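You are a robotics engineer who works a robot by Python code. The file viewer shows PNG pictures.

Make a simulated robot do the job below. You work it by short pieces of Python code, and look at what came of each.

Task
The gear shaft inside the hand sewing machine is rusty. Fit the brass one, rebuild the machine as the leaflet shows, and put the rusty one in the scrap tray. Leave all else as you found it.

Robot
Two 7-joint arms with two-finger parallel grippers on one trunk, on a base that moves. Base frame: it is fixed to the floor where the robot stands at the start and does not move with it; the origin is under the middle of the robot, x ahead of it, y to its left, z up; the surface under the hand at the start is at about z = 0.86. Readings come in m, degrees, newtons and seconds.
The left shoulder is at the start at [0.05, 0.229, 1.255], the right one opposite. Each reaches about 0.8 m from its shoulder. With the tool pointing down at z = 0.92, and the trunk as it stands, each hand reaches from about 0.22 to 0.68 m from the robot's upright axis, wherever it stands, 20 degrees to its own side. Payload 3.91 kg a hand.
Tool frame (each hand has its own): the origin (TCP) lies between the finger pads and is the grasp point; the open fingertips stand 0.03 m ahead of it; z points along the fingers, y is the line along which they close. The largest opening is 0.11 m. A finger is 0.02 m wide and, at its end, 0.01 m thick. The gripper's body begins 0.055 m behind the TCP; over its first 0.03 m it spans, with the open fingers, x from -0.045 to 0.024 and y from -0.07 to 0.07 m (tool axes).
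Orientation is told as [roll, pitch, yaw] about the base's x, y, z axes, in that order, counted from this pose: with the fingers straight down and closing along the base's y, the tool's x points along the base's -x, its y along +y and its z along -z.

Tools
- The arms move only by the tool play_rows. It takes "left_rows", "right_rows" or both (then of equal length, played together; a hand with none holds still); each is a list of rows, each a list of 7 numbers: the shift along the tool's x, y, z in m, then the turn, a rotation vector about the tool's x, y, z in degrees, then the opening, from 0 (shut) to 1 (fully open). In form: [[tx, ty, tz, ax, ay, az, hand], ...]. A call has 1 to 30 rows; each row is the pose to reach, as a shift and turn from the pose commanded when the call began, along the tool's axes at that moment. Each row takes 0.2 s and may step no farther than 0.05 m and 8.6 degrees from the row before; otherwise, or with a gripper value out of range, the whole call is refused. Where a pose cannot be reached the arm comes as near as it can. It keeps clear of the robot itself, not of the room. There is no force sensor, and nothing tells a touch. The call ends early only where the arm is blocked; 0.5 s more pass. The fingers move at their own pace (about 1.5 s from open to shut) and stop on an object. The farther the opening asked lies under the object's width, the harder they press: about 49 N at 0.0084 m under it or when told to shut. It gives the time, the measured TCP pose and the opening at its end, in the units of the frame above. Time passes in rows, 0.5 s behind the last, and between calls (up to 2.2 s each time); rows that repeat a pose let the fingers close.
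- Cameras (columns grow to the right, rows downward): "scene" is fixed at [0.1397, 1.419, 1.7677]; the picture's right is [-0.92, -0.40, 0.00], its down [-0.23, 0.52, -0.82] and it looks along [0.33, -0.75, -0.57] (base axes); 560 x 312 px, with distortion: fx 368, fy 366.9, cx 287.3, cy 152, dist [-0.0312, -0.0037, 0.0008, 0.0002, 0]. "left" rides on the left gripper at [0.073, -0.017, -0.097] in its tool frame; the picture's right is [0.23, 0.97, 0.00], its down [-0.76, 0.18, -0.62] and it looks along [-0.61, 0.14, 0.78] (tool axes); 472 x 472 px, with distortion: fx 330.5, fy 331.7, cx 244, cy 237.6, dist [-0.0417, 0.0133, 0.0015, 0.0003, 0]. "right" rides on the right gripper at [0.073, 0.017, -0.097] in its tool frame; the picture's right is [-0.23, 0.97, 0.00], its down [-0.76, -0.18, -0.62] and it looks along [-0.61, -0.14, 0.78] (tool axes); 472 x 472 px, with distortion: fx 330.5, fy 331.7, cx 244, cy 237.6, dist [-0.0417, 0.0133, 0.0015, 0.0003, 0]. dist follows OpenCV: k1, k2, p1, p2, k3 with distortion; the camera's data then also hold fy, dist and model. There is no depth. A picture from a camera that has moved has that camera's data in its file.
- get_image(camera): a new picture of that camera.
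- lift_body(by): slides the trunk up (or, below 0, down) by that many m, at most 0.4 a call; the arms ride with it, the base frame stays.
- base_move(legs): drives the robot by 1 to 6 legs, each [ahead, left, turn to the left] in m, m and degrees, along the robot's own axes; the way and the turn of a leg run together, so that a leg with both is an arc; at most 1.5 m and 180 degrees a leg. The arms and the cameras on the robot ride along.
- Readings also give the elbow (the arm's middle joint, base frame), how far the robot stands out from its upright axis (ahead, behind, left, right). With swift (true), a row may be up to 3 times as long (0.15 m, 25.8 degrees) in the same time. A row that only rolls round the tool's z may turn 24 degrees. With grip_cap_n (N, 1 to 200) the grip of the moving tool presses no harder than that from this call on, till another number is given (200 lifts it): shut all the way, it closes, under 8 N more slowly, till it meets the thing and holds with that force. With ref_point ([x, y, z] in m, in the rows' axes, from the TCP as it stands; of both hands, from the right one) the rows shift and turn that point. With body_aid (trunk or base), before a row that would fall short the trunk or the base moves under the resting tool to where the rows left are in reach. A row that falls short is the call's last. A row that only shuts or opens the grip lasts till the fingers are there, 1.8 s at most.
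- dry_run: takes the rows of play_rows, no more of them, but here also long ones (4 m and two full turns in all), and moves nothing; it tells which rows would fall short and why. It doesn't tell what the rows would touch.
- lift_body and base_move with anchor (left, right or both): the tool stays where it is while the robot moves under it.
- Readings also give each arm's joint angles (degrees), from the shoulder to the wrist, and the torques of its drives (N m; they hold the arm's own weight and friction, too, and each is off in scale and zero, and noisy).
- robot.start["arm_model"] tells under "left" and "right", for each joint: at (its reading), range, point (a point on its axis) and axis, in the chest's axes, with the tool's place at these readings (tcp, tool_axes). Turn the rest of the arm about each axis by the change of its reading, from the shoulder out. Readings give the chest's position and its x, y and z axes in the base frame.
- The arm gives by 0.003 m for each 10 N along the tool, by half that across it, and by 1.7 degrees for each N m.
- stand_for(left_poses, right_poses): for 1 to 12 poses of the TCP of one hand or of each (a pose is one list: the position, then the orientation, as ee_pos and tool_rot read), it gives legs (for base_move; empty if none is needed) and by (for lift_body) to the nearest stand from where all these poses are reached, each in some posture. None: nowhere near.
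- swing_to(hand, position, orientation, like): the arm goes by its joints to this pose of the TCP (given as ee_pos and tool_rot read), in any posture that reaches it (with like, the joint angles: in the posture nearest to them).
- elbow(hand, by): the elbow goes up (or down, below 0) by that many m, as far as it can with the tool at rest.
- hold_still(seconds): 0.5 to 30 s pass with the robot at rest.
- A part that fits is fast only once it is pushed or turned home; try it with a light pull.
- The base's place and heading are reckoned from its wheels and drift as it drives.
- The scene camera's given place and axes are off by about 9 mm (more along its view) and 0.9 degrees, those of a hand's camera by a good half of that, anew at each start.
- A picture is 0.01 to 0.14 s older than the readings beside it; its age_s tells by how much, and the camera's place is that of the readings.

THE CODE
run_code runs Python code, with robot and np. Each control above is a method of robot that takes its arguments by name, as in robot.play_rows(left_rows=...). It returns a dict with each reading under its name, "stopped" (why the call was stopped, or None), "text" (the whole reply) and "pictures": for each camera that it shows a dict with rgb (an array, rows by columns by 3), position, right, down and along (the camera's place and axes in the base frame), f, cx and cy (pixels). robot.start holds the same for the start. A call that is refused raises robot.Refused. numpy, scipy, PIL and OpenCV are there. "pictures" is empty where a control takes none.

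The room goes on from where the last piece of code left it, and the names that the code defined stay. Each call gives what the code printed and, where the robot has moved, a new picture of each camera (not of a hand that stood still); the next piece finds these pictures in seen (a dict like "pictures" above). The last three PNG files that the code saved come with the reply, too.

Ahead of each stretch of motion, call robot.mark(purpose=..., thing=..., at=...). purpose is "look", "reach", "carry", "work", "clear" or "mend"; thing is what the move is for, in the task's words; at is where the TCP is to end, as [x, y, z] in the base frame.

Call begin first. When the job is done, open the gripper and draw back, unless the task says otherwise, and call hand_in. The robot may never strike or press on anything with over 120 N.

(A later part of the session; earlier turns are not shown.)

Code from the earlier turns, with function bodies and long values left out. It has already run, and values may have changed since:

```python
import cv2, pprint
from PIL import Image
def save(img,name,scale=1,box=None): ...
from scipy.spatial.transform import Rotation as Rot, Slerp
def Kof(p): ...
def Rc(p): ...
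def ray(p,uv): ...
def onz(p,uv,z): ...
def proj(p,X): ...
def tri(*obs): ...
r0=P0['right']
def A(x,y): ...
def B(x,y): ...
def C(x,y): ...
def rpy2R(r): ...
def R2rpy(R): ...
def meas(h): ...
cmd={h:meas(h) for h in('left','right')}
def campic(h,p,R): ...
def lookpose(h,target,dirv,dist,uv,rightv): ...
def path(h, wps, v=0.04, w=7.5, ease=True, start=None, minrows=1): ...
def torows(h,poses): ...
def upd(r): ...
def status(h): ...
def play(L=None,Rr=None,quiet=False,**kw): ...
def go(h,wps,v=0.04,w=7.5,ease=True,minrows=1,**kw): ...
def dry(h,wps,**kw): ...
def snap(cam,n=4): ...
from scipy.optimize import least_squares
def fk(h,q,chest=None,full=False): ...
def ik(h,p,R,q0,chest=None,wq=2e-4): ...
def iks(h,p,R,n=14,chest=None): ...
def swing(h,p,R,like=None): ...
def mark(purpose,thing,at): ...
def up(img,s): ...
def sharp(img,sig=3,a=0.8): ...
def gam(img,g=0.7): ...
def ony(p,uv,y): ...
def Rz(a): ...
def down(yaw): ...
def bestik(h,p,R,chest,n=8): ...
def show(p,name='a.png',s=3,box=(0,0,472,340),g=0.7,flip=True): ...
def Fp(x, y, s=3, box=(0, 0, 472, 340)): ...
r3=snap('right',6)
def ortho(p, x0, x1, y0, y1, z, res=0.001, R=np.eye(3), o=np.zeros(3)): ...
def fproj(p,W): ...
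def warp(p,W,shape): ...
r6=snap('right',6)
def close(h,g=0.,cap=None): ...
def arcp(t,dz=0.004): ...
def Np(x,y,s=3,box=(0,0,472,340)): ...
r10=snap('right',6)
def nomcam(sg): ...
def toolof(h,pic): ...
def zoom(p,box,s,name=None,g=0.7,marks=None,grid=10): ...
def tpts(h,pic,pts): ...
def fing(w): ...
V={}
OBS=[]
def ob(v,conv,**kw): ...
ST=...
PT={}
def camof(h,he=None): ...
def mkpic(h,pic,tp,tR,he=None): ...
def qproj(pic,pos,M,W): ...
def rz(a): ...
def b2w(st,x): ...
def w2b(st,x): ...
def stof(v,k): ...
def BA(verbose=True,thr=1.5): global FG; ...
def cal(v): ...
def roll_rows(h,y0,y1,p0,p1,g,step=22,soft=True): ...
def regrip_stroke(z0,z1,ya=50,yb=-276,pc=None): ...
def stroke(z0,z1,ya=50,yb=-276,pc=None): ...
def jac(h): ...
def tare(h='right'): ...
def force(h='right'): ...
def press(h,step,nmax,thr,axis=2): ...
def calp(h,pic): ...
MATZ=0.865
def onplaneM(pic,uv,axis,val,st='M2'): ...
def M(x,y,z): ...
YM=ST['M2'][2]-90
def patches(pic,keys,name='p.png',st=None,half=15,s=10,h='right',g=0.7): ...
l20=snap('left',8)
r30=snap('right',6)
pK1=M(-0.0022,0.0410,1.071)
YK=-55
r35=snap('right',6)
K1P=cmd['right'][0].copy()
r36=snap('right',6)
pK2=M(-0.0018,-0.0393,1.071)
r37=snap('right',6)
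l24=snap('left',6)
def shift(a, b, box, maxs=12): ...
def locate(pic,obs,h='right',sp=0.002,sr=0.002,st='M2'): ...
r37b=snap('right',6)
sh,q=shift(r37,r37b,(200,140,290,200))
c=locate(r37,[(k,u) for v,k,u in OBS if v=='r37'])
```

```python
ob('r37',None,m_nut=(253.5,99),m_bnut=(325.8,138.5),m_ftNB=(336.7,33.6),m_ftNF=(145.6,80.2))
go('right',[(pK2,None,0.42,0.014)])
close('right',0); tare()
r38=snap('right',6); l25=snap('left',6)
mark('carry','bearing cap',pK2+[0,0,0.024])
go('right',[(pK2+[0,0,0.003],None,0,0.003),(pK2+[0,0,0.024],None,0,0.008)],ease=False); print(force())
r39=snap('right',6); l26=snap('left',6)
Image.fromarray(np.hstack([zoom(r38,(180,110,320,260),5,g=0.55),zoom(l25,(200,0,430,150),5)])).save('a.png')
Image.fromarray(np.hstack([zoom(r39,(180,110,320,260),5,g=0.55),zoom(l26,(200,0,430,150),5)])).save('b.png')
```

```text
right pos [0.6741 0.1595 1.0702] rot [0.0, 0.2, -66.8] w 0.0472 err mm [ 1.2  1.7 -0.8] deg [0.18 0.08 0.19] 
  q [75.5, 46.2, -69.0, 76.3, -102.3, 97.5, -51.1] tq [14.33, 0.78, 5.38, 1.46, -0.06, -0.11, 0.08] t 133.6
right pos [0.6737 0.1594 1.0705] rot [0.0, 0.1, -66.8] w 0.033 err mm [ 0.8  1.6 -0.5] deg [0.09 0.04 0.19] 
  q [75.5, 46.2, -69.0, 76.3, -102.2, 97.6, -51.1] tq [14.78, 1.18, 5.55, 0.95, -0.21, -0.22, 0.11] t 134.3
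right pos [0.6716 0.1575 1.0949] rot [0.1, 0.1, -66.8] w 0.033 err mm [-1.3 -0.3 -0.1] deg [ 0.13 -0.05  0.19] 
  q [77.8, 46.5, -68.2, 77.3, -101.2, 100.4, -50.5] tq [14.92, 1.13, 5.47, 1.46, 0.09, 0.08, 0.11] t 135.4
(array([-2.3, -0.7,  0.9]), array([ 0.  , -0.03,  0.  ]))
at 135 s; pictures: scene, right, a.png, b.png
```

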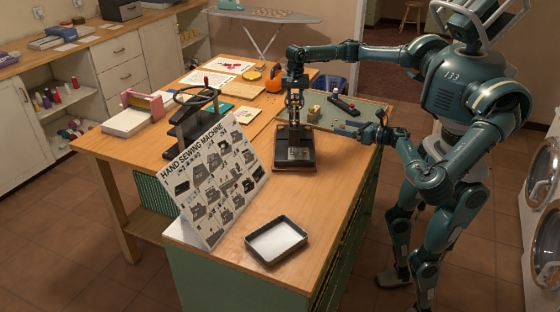

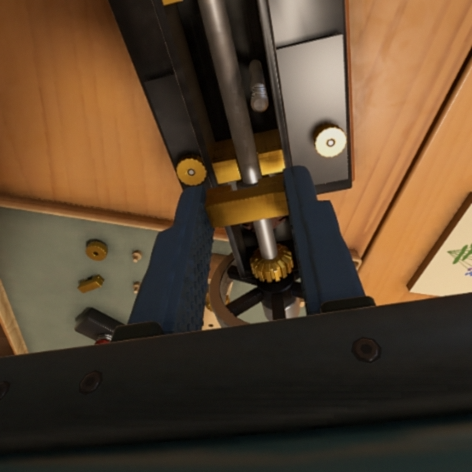

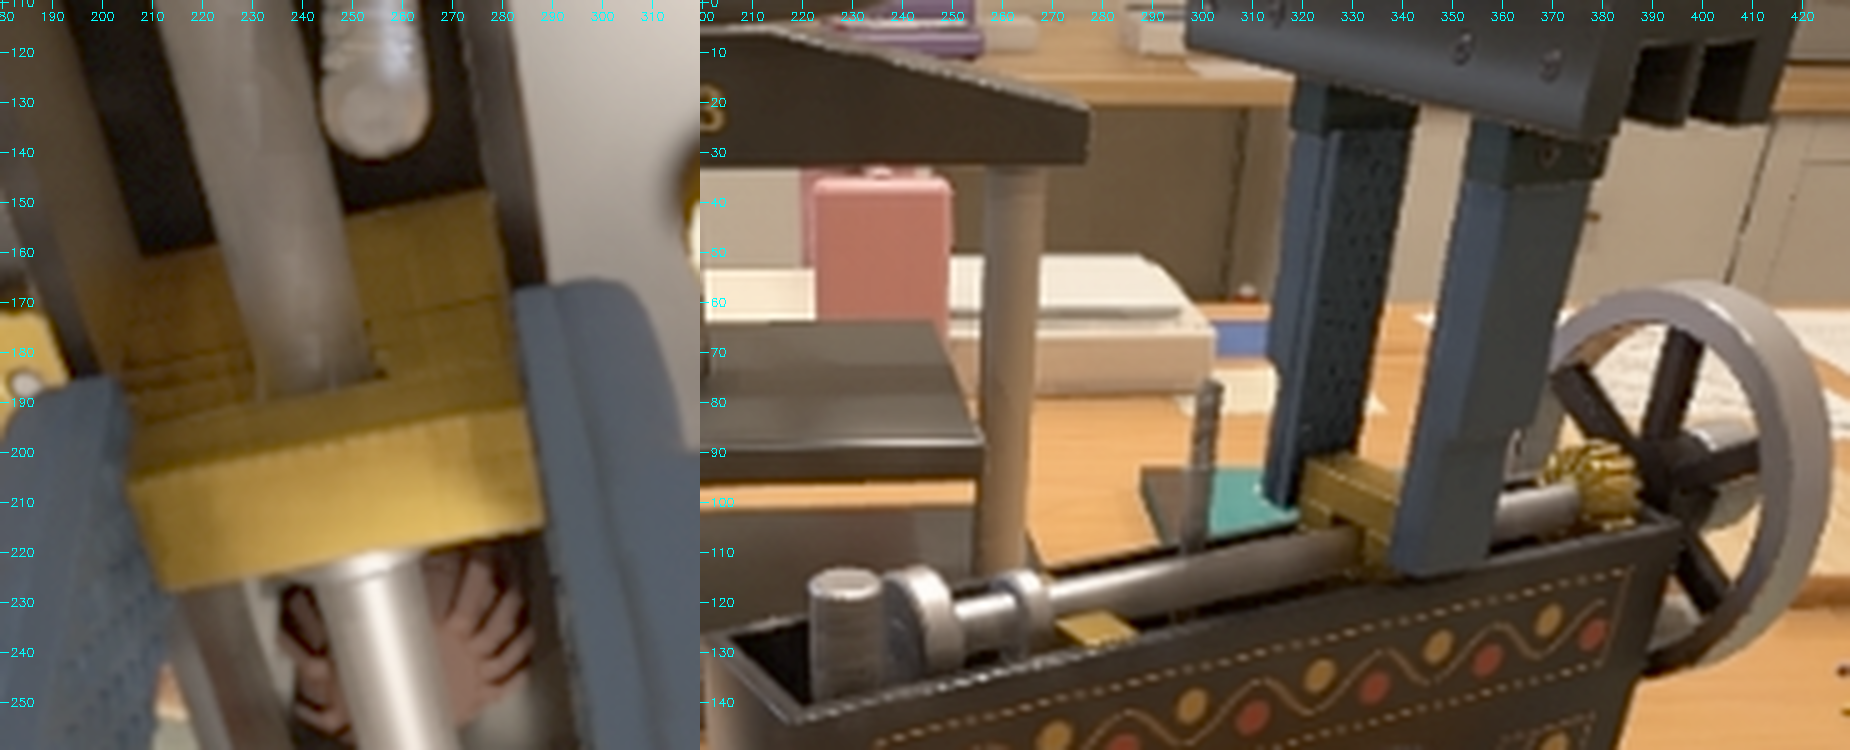

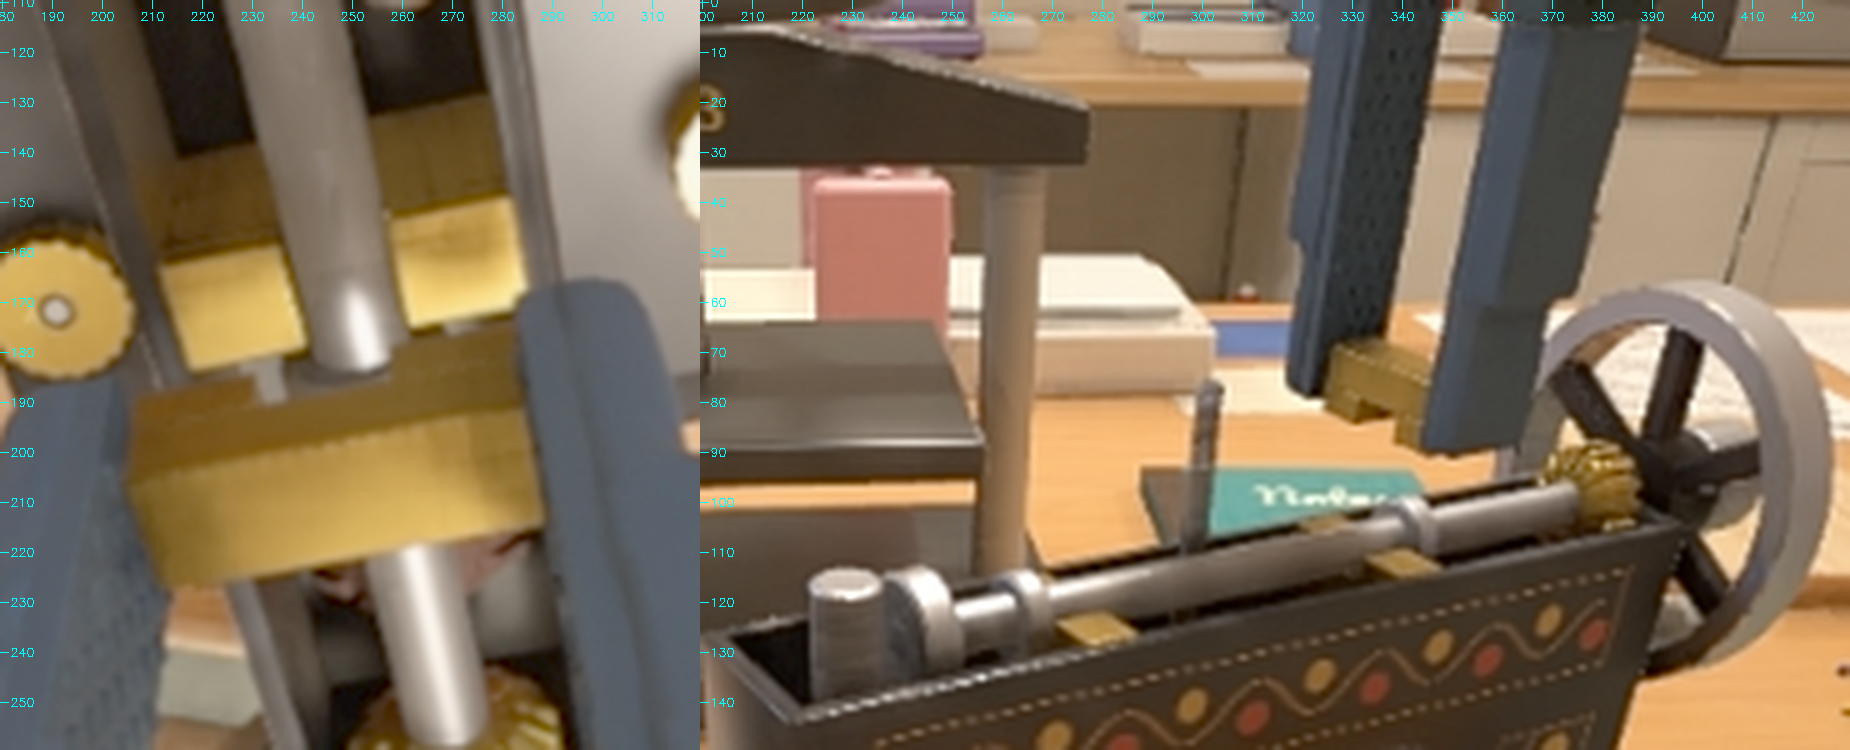

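```python
K2P=np.array([0.59,-0.195,0.8965])
mark('carry','bearing cap',K2P)
go('right',[(pK2+[0,0,0.04],None,0,0.02),(M(-0.075,-0.045,1.12),down(-64),0),((0.58,-0.06,1.04),down(YK),0),(K2P+[0,0,0.045],down(YK),0),(K2P+[0,0,0.009],down(YK),0,0.02)]); tare()
go('right',[(K2P+[0,0,0.002],None,0,0.004),(K2P,None,0,0.003)],ease=False);print(force())
r40=snap('right',6)
mark('clear','bearing cap',K2P+[0,0,0.05])
play(Rr=[(K2P,down(YK),0.34),(K2P,down(YK),0.40),(K2P,down(YK),0.42)],quiet=True)
r41=snap('right',6); Image.fromarray(np.hstack([zoom(r40,(170,130,330,260),5,g=0.55),zoom(r41,(170,130,330,260),5,g=0.55)])).save('a.png')
pS=M(-0.002,-0.066,1.064)
mark('reach','main shaft',pS)
go('right',[(K2P+[0,0,0.045],down(YK),0.42,0.025),((0.59,-0.03,1.09),down(-60),0.35),(M(-0.055,-0.06,1.125),down(YM),0.25),(pS+[0,0,0.045],down(YM),0.2,0.025)])
r42=snap('right',8); l27=snap('left',8)
zoom(r42,(150,0,350,290),4.5,'b.png',g=0.55)
```

```text
right pos [ 0.5916 -0.1923  0.9048] rot [0.0, 0.1, -55.1] w 0.033 err mm [ 1.6  2.7 -0.7] deg [ 0.08  0.06 -0.1 ] 
  q [45.3, 95.2, -84.1, 94.6, -89.1, 51.2, -91.0] tq [4.75, 8.87, 4.7, 0.32, -0.1, -0.1, 0.15] t 139.1
right pos [ 0.5896 -0.1939  0.8964] rot [0.0, 0.1, -55.1] w 0.033 err mm [-0.4  1.1 -0.1] deg [ 0.08  0.06 -0.1 ] 
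  q [44.6, 94.5, -84.7, 94.1, -89.3, 49.9, -90.8] tq [5.1, 8.9, 4.45, 0.12, -0.05, -0.09, 0.19] t 139.9
(array([ 0.1, -0.2, -0.2]), array([ 0.04,  0.03, -0.04]))
right pos [0.6833 0.1323 1.1088] rot [0.2, -0.1, -67.2] w 0.0219 err mm [ 0.2 -0.9 -0.2] deg [-0.01 -0.22 -0.21] 
  q [78.7, 49.1, -66.4, 76.8, -101.0, 102.7, -53.3] tq [13.88, 1.62, 5.53, 2.0, -0.02, -0.08, 0.14] t 146.1
at 146 s; pictures: scene, right, a.png, b.png
```

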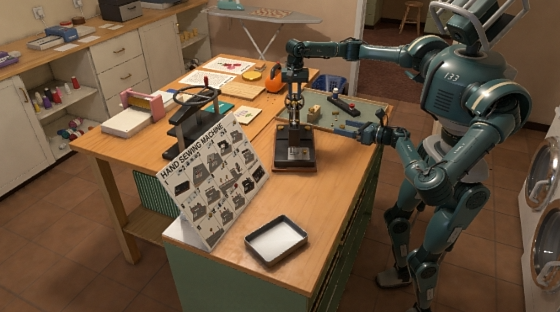

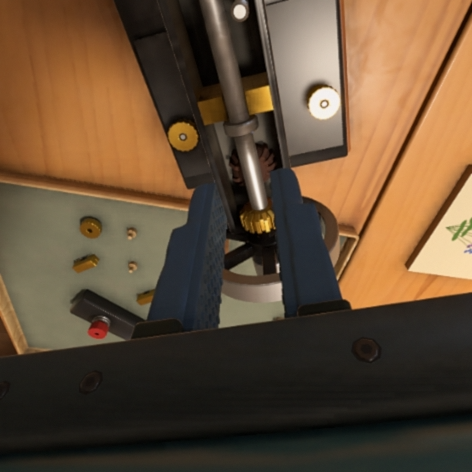

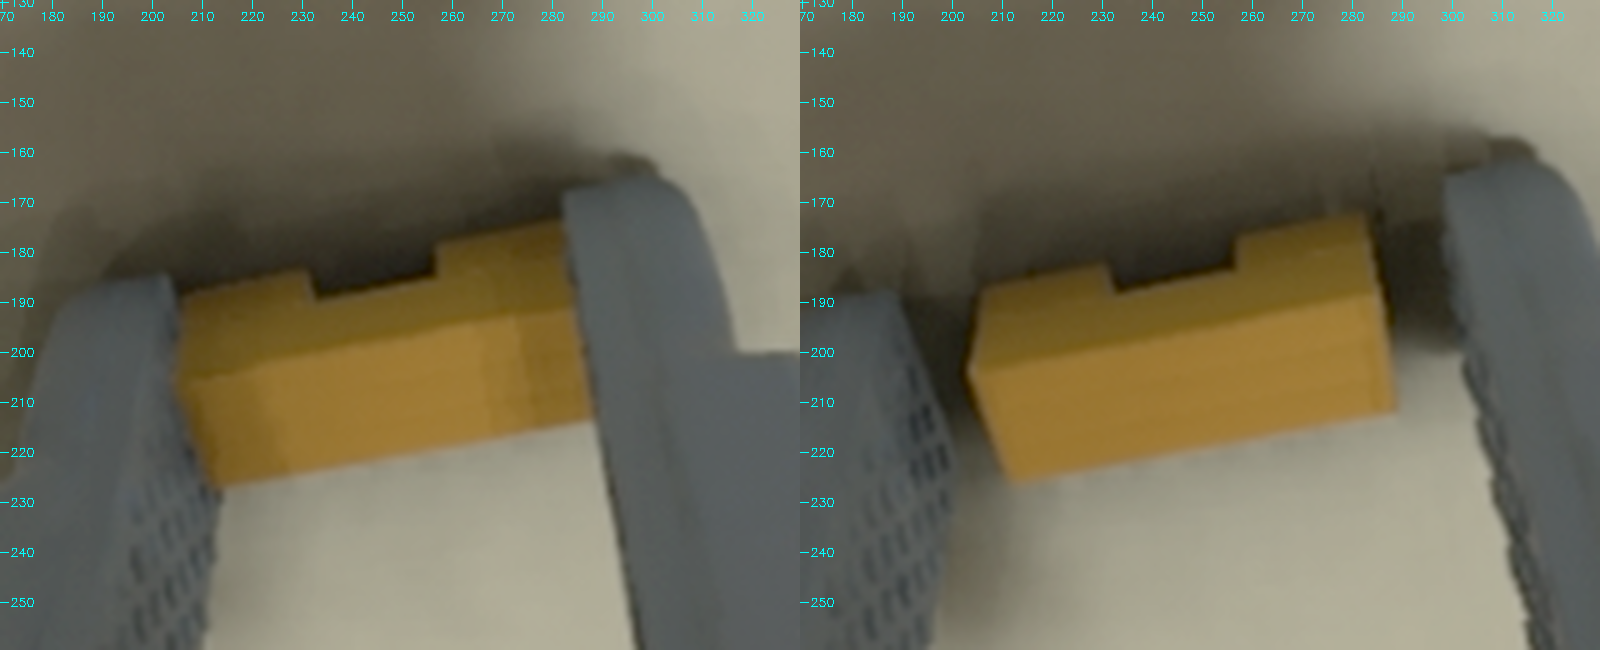

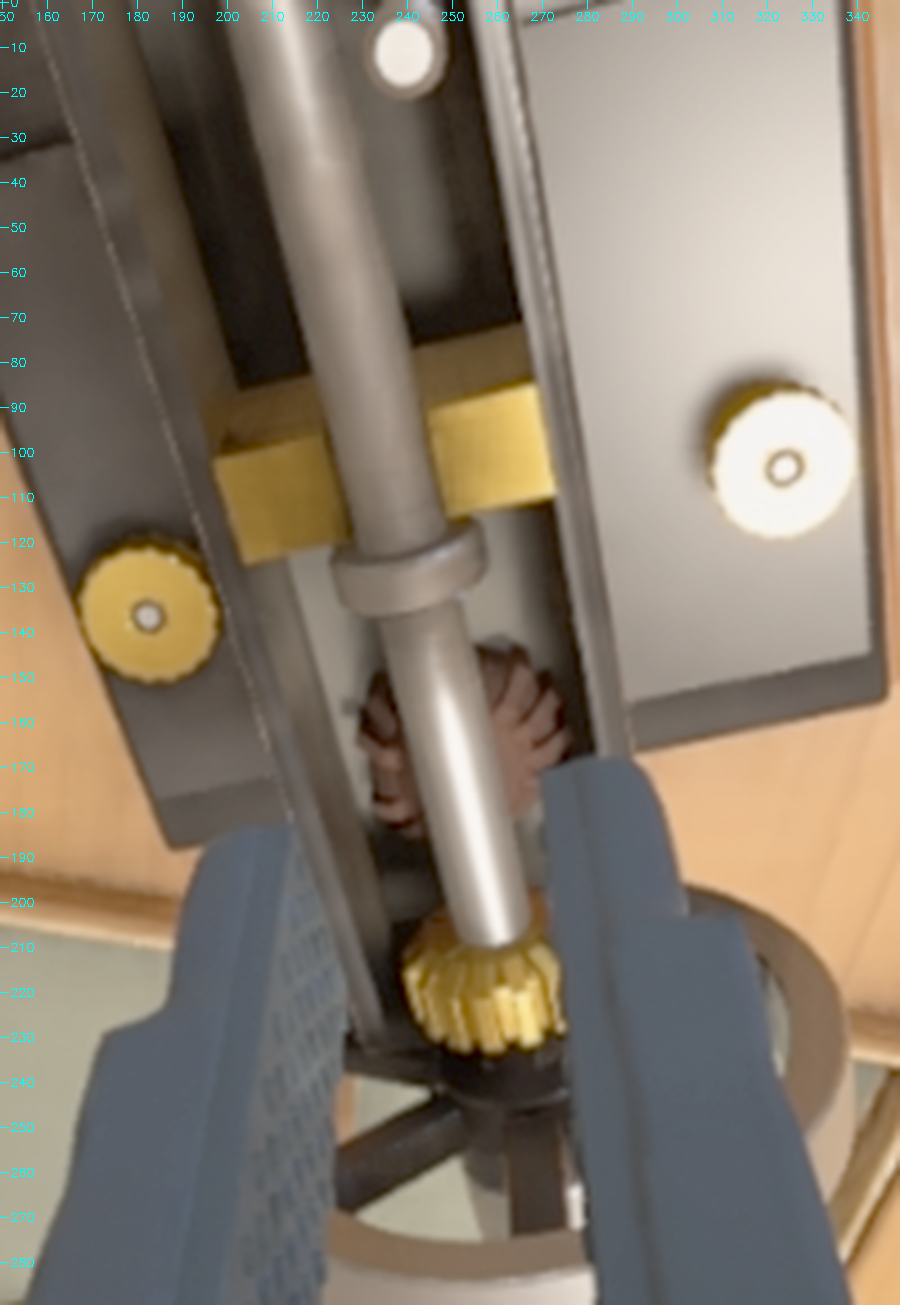

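```python
Image.fromarray(np.hstack([zoom(r30,(215,215,265,275),12),zoom(r6,(160,280,250,340),12)])).save('a.png')
Image.fromarray(np.hstack([zoom(l20,(410,140,472,200),11),zoom(r3,(20,180,80,240),11)])).save('b.png')
Image.fromarray(np.hstack([zoom(r3,(90,170,190,300),7),zoom(r10,(380,50,472,180+0),7)])).save('c.png')
```

```text
at 146 s; pictures: a.png, b.png, c.png
```

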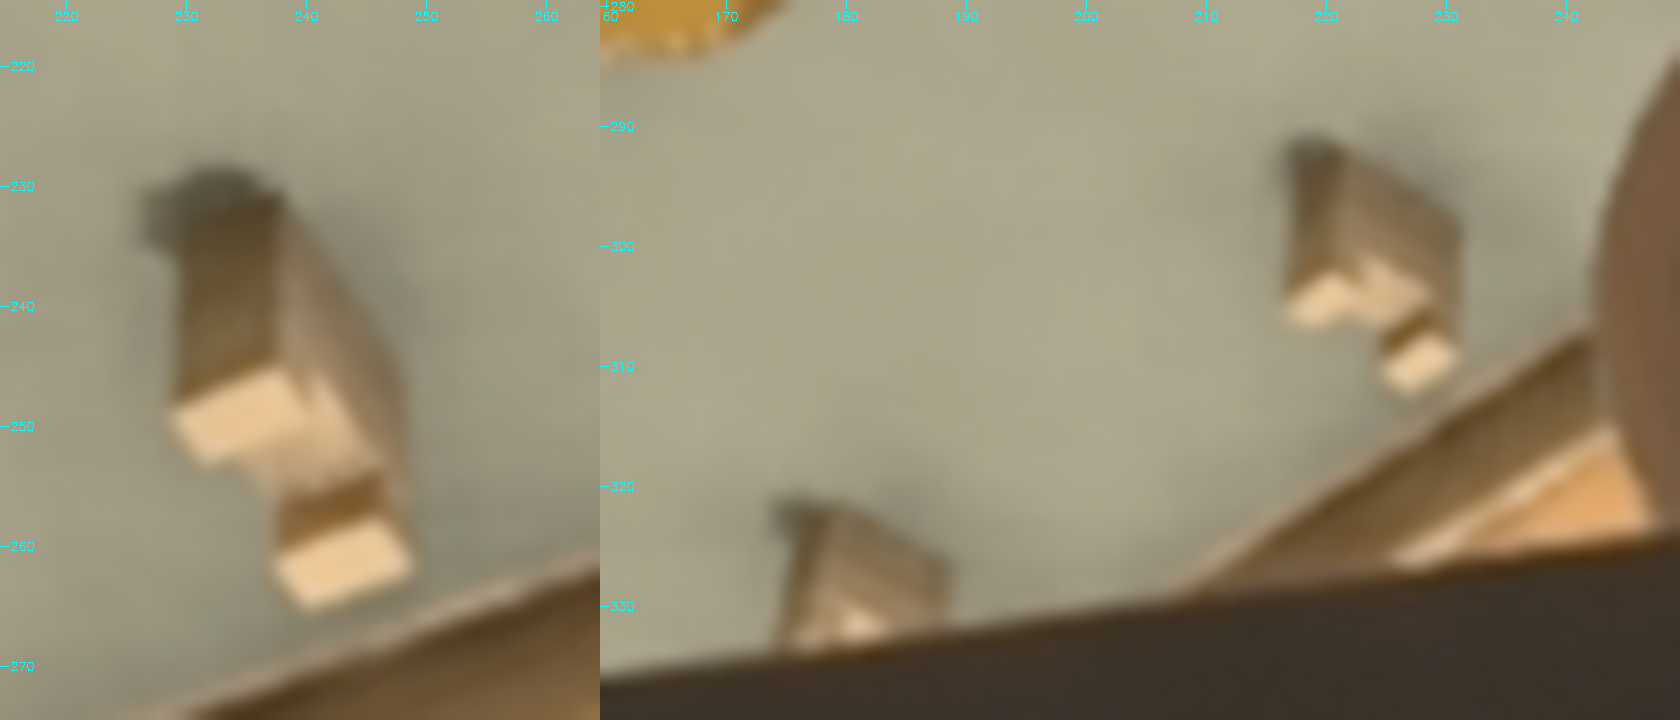

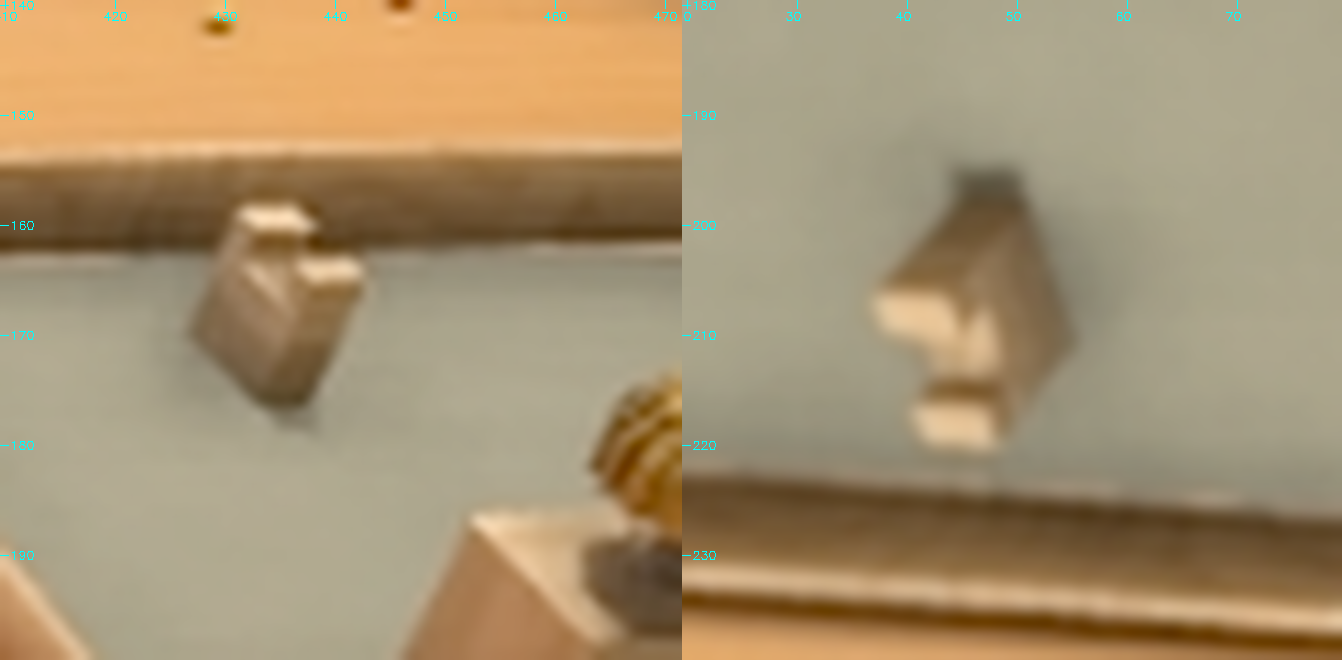

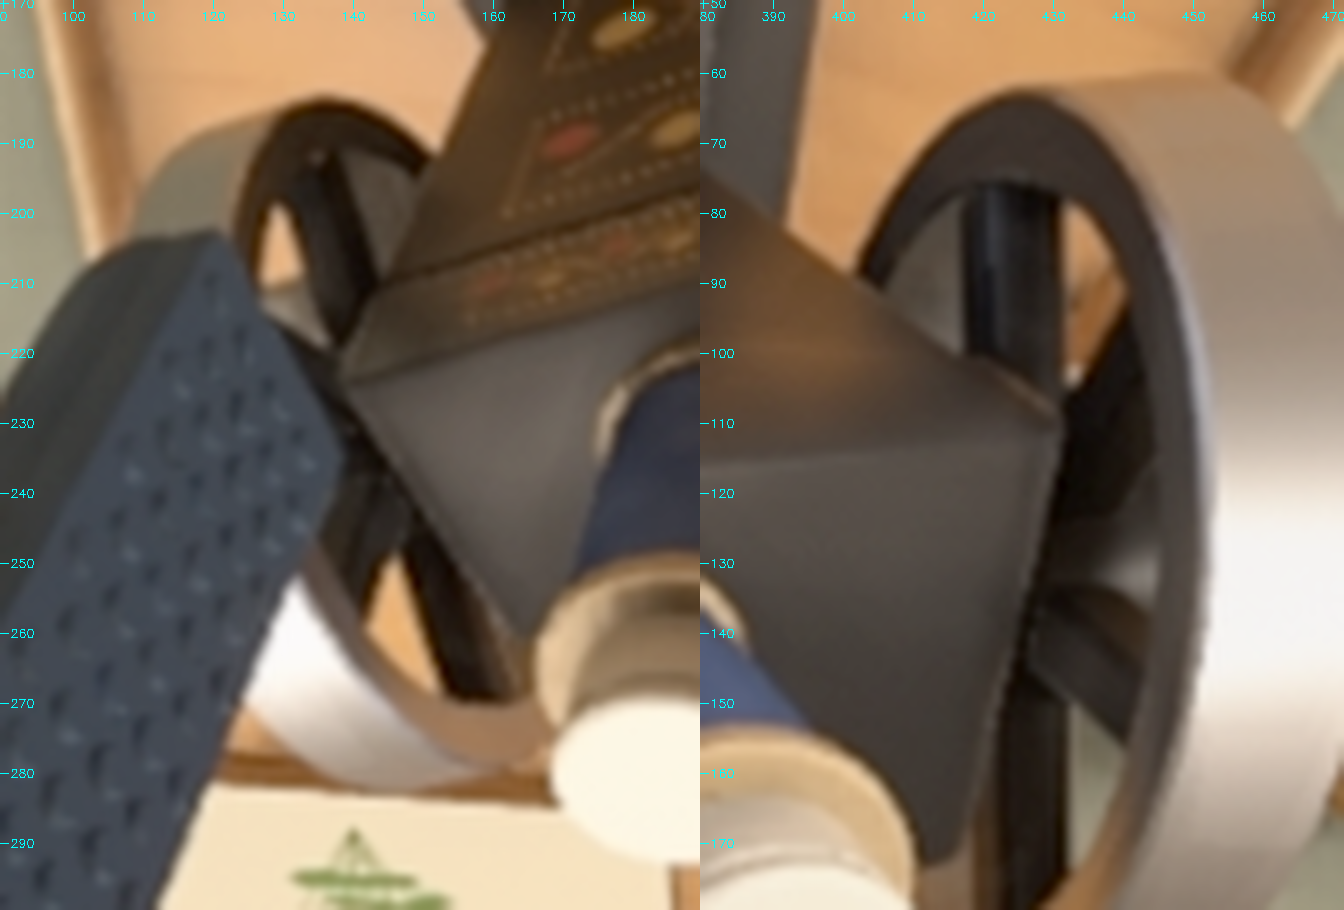

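```python
c30=calp('right',r30)
def vert(c,foot,top):
    F=onz(c,foot,MATZ);o,d=ray(c,top);t=(F[:2]-o[:2])@d[:2]/(d[:2]@d[:2]);return F,o+d*t
print('cr2',vert(c30,(238,230.5),(237.8,245)))
F,T_=vert(c30,(238,230.5),(237.8,245)); zt=T_[2]
print([onz(c30,uv,zt) for uv in [(237.8,245),(228.6,248.6),(231.6,253.3),(240.5,249.8),(246,257),(237.2,261),(240.3,265.3),(249,261.8)]])
print('notch',vert(c30,(238,230.5),(237.8,245))[0], [onz(c30,(246,253.5),z) for z in(zt-.004,zt-.005,zt-.006)])
c20=cal('l20'); print('cr1 left',vert(c20,(434,176.8),(438.3,165.3)),[onz(c20,uv,zt) for uv in [(439.5,164),(434.3,159.3)]])
c3=cal('r3'); print('cr1 T0',vert(c3,(50.3,197.3),(43.8,206.2)),[onz(c3,uv,zt) for uv in [(40.7,208.3),(44.7,218.3)]])
print('blk',[onz(c30,Fp(*uv),0.9122) for uv in [(738,600),(805,722),(281,1002),(688,701)]],'gear',[onz(c30,Fp(327,846),z) for z in(0.935,0.94)])
# wheel: near face circle seen in r31 and l20
c31=cal('r31')
E31=[(229.5,275),(235,296),(255,306),(280,307.5),(305,301),(323,287),(331,270),(325,251),(307,237.5),(240,254)]
E20=[(358.7,92),(362,77),(375,64),(388,58.5),(402,62.5),(413,76),(417,95),(414,113),(404,128),(392,134)]
def fw(x):
    r=[]
    for c,E in((c31,E31),(c20,E20)):
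        for uv in E:
            P=onplaneM(c,uv,1,x[1]); r.append(np.hypot(P[0]-x[0],P[2]-x[2])-x[3])
    return np.array(r)*1e3
s=least_squares(fw,[-0.002,-0.122,1.038,0.046]); print(s.x,np.round(s.fun,1))
```

```text
cr2 (array([ 0.7964, -0.2129,  0.865 ]), array([ 0.7965, -0.2128,  0.8872]))
[array([ 0.7965, -0.2128,  0.8872]), array([ 0.7964, -0.2226,  0.8872]), array([ 0.8028, -0.223 ,  0.8872]), array([ 0.8029, -0.2133,  0.8872]), array([ 0.8134, -0.213 ,  0.8872]), array([ 0.8141, -0.223 ,  0.8872]), array([ 0.8206, -0.223 ,  0.8872]), array([ 0.8204, -0.2133,  0.8872])]
notch [ 0.7964 -0.2129  0.865 ] [array([ 0.8126, -0.2125,  0.8832]), array([ 0.8134, -0.2129,  0.8822]), array([ 0.8142, -0.2133,  0.8812])]
cr1 left (array([ 0.7947, -0.1038,  0.865 ]), array([ 0.7955, -0.1029,  0.888 ])) [array([ 0.8012, -0.1088,  0.8872]), array([ 0.8183, -0.1085,  0.8872])]
cr1 T0 (array([ 0.7879, -0.1084,  0.865 ]), array([ 0.7887, -0.1076,  0.8873])) [array([ 0.7929, -0.1133,  0.8872]), array([ 0.8104, -0.1125,  0.8872])]
blk [array([ 0.6937, -0.1661,  0.9122]), array([ 0.6643, -0.1653,  0.9122]), array([ 0.6663, -0.0567,  0.9122]), array([ 0.6794, -0.1459,  0.9122])] gear [array([ 0.6804, -0.0757,  0.935 ]), array([ 0.6789, -0.0768,  0.94  ])]
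[-0.0023 -0.1203  1.0367  0.0438] [ 0.3  2.   0.5 -0.2  0.5  0.5  0.5 -0.5  0.5 -0.2 -0.4  1.4 -1.4 -0.7 -0.8 -0.8 -0.5  0.2  0.1 -0.9]
at 146 s; pictures: none, as the robot has not moved
```

```python
V['r42']=('right',r42,'M2','T2'); ob('r42',None,m_nut=(239,11.8),m_fnut=(182.3,136.5),m_bnut=(323.8,103.3),m_bedWF=(187,188.8),m_bedWB=(347,154.5))
BA(); c42=cal('r42'); print('tool',w2b(ST['M2'],c42['tool'][0]),'cmd',w2b(ST['M2'],cmd['right'][0]),ST['M2'])
print('saddle',[onplaneM(c42,uv,2,1.038) for uv in [(197,101),(268,84.3),(272.8,108.5),(204,125)]])
print('shaft',[onplaneM(c42,uv,2,1.038) for uv in [(234.5,140),(253,135),(250.5,205),(266.5,200)]])
print('collar',[onplaneM(c42,uv,2,1.046) for uv in [(241,127),(243,135.7)]])
c37=cal('r37')
print('gear',w2b(ST['M2'],tri((c42,(253,164)),(c37,(259,204)),(cal('r31'),(270.5,217)))[0]))
def shaftpose(phi,th=7.8,sc=0.040,sg=-0.066,zs=0.024,cx=0.809,cy=-0.103,yaw=0.):
    a=Rz(yaw)@np.array([0,np.cos(np.radians(th)),-np.sin(np.radians(th))]); z=Rz(yaw)@np.array([0,-np.sin(np.radians(th)),-np.cos(np.radians(th))])
    z=Rot.from_rotvec(-a*np.radians(phi)).apply(z); R=np.array([a,np.cross(z,a),z]).T
    G=np.array([cx,cy,0.887])+a*(sg-sc); return G-z*zs,R
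for phi in (6,9,12):
    p,R=shaftpose(phi); q,e_=ik('right',p,R,np.array([60,70,-80,40,-84,70,-80.])); print(phi,p,R[:,2],np.round(q),e_)
```

```text
cost 94.60037768845879 n 142
right [ 1.6656 -0.4124  3.1927] [ 0.3555 -0.1263 -0.2364] sd [0.3833 0.2435 0.7272]
left [1.1249 1.3563 2.534 ] [-0.067   0.3069  0.0034] sd [0.4846 0.3653 0.8223]
fg [0.0097 0.0304 0.0008]
   right fing [-0.5328 -2.6207]
tool [-0.0024 -0.0661  1.1088] cmd [-0.0023 -0.0658  1.109 ] [ 0.6596  0.1946 22.9842]
saddle [array([-0.0191, -0.0328,  1.038 ]), array([ 0.0157, -0.033 ,  1.038 ]), array([ 0.0159, -0.0446,  1.038 ]), array([-0.0193, -0.0448,  1.038 ])]
shaft [array([-0.0062, -0.056 ,  1.038 ]), array([ 0.0037, -0.0555,  1.038 ]), array([-0.0068, -0.097 ,  1.038 ]), array([ 0.0031, -0.0957,  1.038 ])]
collar [array([-0.0006, -0.0472,  1.046 ]), array([-0.0007, -0.0516,  1.046 ])]
gear [-0.002  -0.0841  1.012 ]
6 [ 0.8065 -0.2048  0.925 ] [ 0.1045 -0.135  -0.9853] [ 67.  54. -83.  18. -90.  67. -91.] 0.0003776651638344044
9 [ 0.8052 -0.2048  0.9249] [ 0.1564 -0.134  -0.9786] [ 65.  60. -83.  31. -92.  64. -84.] 6.917465793425846e-05
12 [ 0.804  -0.2048  0.9246] [ 0.2079 -0.1327 -0.9691] [ 63.  64. -82.  39. -94.  60. -80.] 1.9120638863859326e-05
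at 146 s; pictures: none, as the robot has not moved
```

```python
pS=cmd['right'][0]+rz(ST['M2'][2])@[0.0007,0,0]; pS[2]=1.063
tare(); mark('reach','main shaft',pS)
go('right',[(pS+[0,0,0.028],None,0.11,0.006),(pS+[0,0,0.014],None,0.11,0.006)],ease=False)
r43=snap('right',6); l28=snap('left',6)
Image.fromarray(np.hstack([zoom(r43,(190,130,310,250),7,g=0.5),zoom(l28,(320,30,430,150),7)])).save('a.png')
```

```text
right pos [0.6847 0.1342 1.0755] rot [0.2, -0.1, -67.2] w 0.0123 err mm [ 1.   0.8 -1.5] deg [-0.01 -0.22 -0.21] 
  q [75.4, 49.0, -67.4, 76.5, -102.2, 98.8, -53.6] tq [14.04, 1.89, 5.64, 1.81, 0.04, -0.08, 0.18] t 147.8
at 148 s; pictures: scene, right, a.png
```

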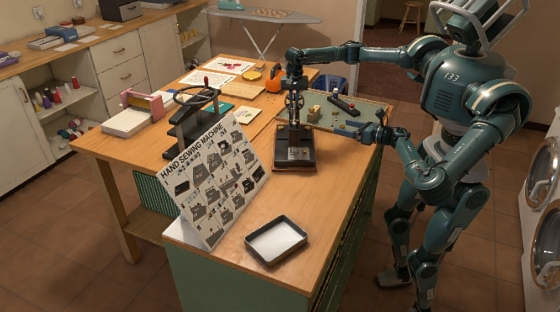

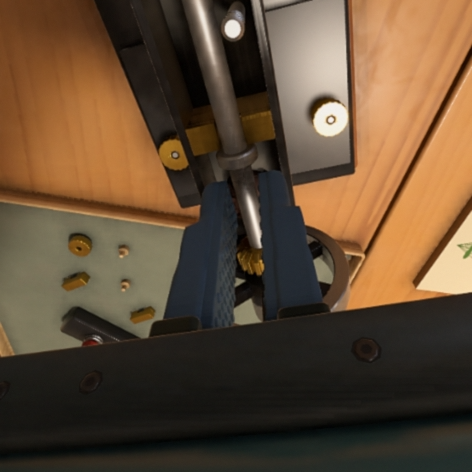

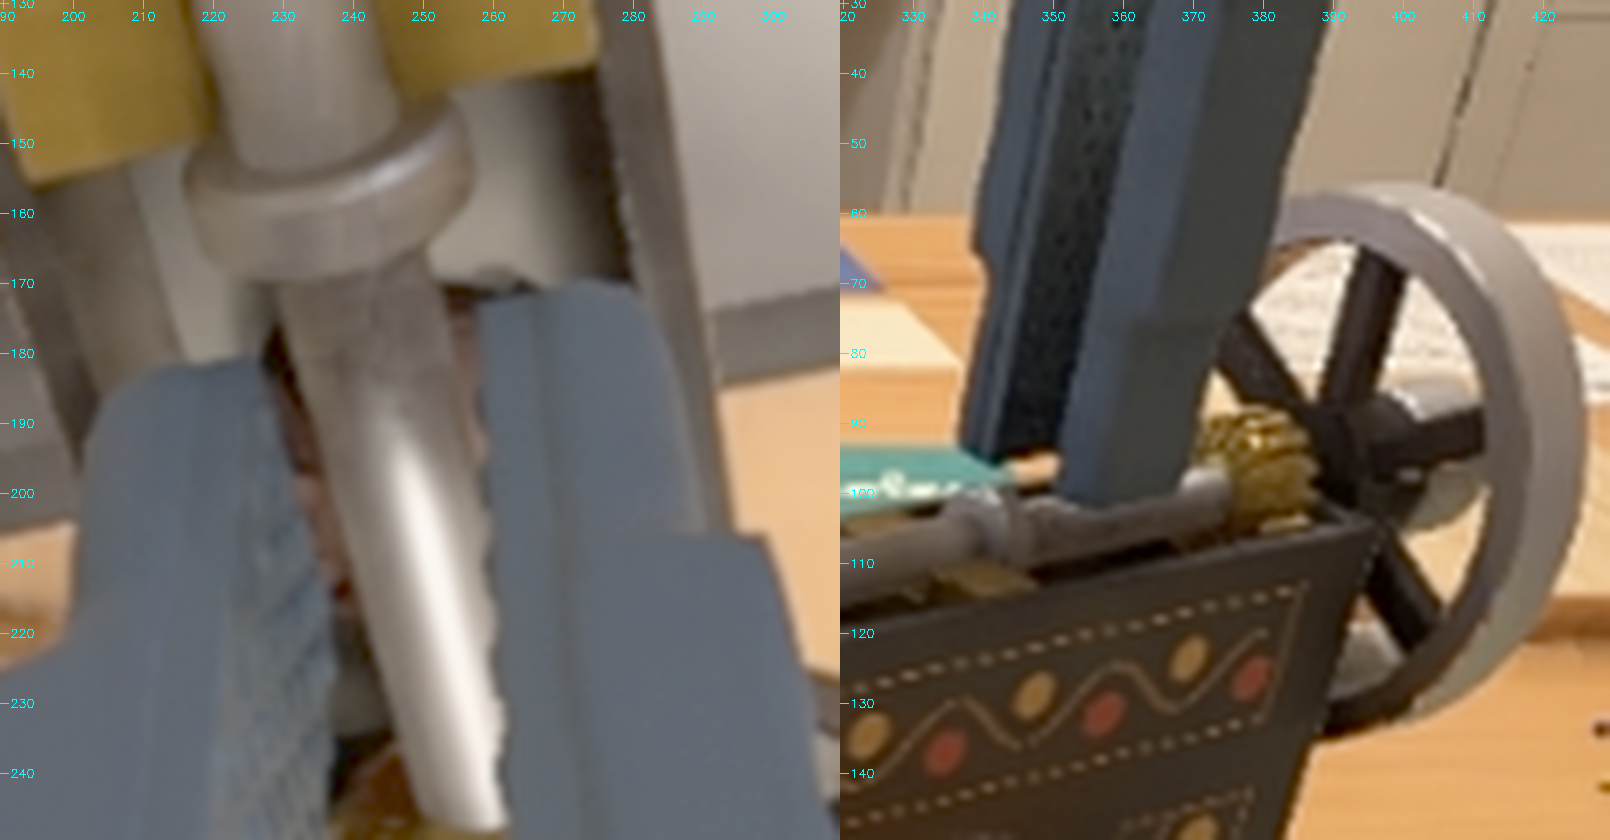

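```python
def intool(uv,z,h='right'):
    c,Mx=camof(h); n=cv2.undistortPoints(np.array([[uv]],float),Kof(r0),np.array(r0['dist']))[0,0]; d=Mx@[n[0],n[1],1]; return c+d*(z-c[2])/d[2]
def toolpx(P,h='right'): return qproj(r0,*camof(h),np.array(P,float))
e1,e2=intool((231.2,180),0.039),intool((254.3,177),0.039); print(e1,e2,(e1+e2)/2, intool((194.5,156),.039),intool((275,138.5),.039))
print(intool((227,180.3),.0304),intool((257.8,172.8),.0304))
dy=float(np.clip((e1[1]+e2[1])/2,-0.001,0.001)); pS=pS+cmd['right'][1][:,1]*dy; print(dy)
go('right',[(pS+[0,0,0.006],None,0.11,0.004),(pS,None,0.11,0.003)],ease=False); print(force())
r44=snap('right',6); l29=snap('left',6)
Image.fromarray(np.hstack([zoom(r44,(190,130,310,250),7,g=0.5),zoom(l29,(320,30,430,150),7)])).save('a.png')
```

```text
[ 0.0047 -0.0061  0.039 ] [0.0039 0.0045 0.039 ] [ 0.0043 -0.0008  0.039 ] [ 0.0196 -0.0187  0.039 ] [0.0196 0.0165 0.039 ]
[ 0.0095 -0.0064  0.0304] [0.0101 0.0071 0.0304]
-0.0008035927611258192
right pos [0.6838 0.1323 1.0636] rot [0.2, -0.1, -67.2] w 0.0123 err mm [ 0.8 -0.8  0.6] deg [-0.01 -0.22 -0.21] 
  q [74.1, 49.3, -67.7, 76.8, -102.5, 97.3, -53.6] tq [14.03, 2.14, 5.73, 1.46, 0.01, -0.1, 0.11] t 149.1
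(array([ 0.9, -0.7,  0.3]), array([0.13, 0.15, 0.02]))
at 149 s; pictures: scene, right, a.png
```

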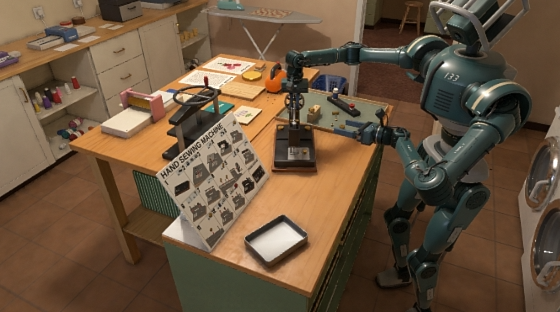

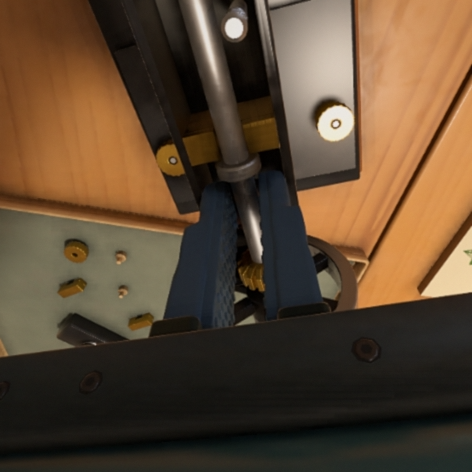

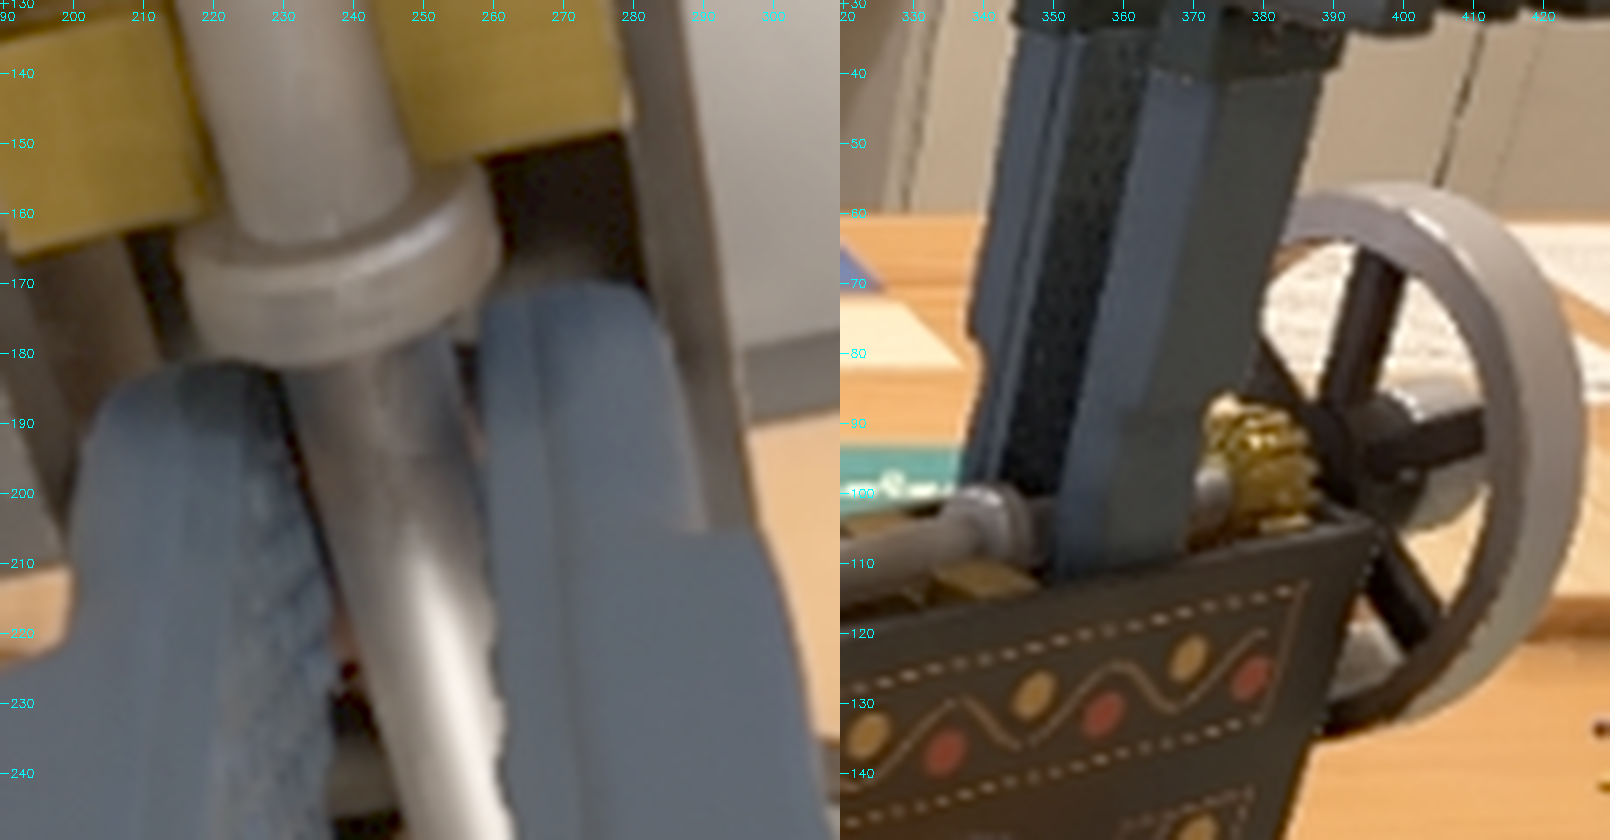

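```python
close('right',0); tare()
r45=snap('right',6); l30=snap('left',6)
mark('carry','main shaft',pS+[0,0,0.03])
go('right',[(pS+[0,0,0.002],None,0,0.002),(pS+[0,0,0.008],None,0,0.003)],ease=False); print(force())
r46=snap('right',6); l31=snap('left',6)
zoom(l31,(190,20,440,150),6,'a.png'); Image.fromarray(np.hstack([zoom(r45,(170,0,330,300),3.5,g=0.5),zoom(r46,(170,0,330,300),3.5,g=0.5)])).save('b.png')
```

```text
right pos [0.6838 0.1321 1.0636] rot [0.2, -0.1, -67.2] w 0.0092 err mm [ 0.8 -1.   0.6] deg [-0.01 -0.22 -0.21] 
  q [74.1, 49.3, -67.7, 76.8, -102.5, 97.3, -53.7] tq [14.61, 1.59, 5.54, 1.7, -0.02, 0.01, 0.1] t 149.7
right pos [0.6821 0.133  1.0697] rot [0.0, 0.1, -67.2] w 0.0091 err mm [-0.9 -0.1 -1.3] deg [ 0.09  0.04 -0.21] 
  q [74.5, 49.4, -67.4, 77.2, -102.2, 98.0, -53.4] tq [17.26, 1.43, 7.16, 1.53, 0.04, 0.13, 0.11] t 150.8
(array([ 0.3, -0.1,  5.5]), array([-0.04,  0.14, -0.01]))
at 151 s; pictures: scene, right, a.png, b.png
```

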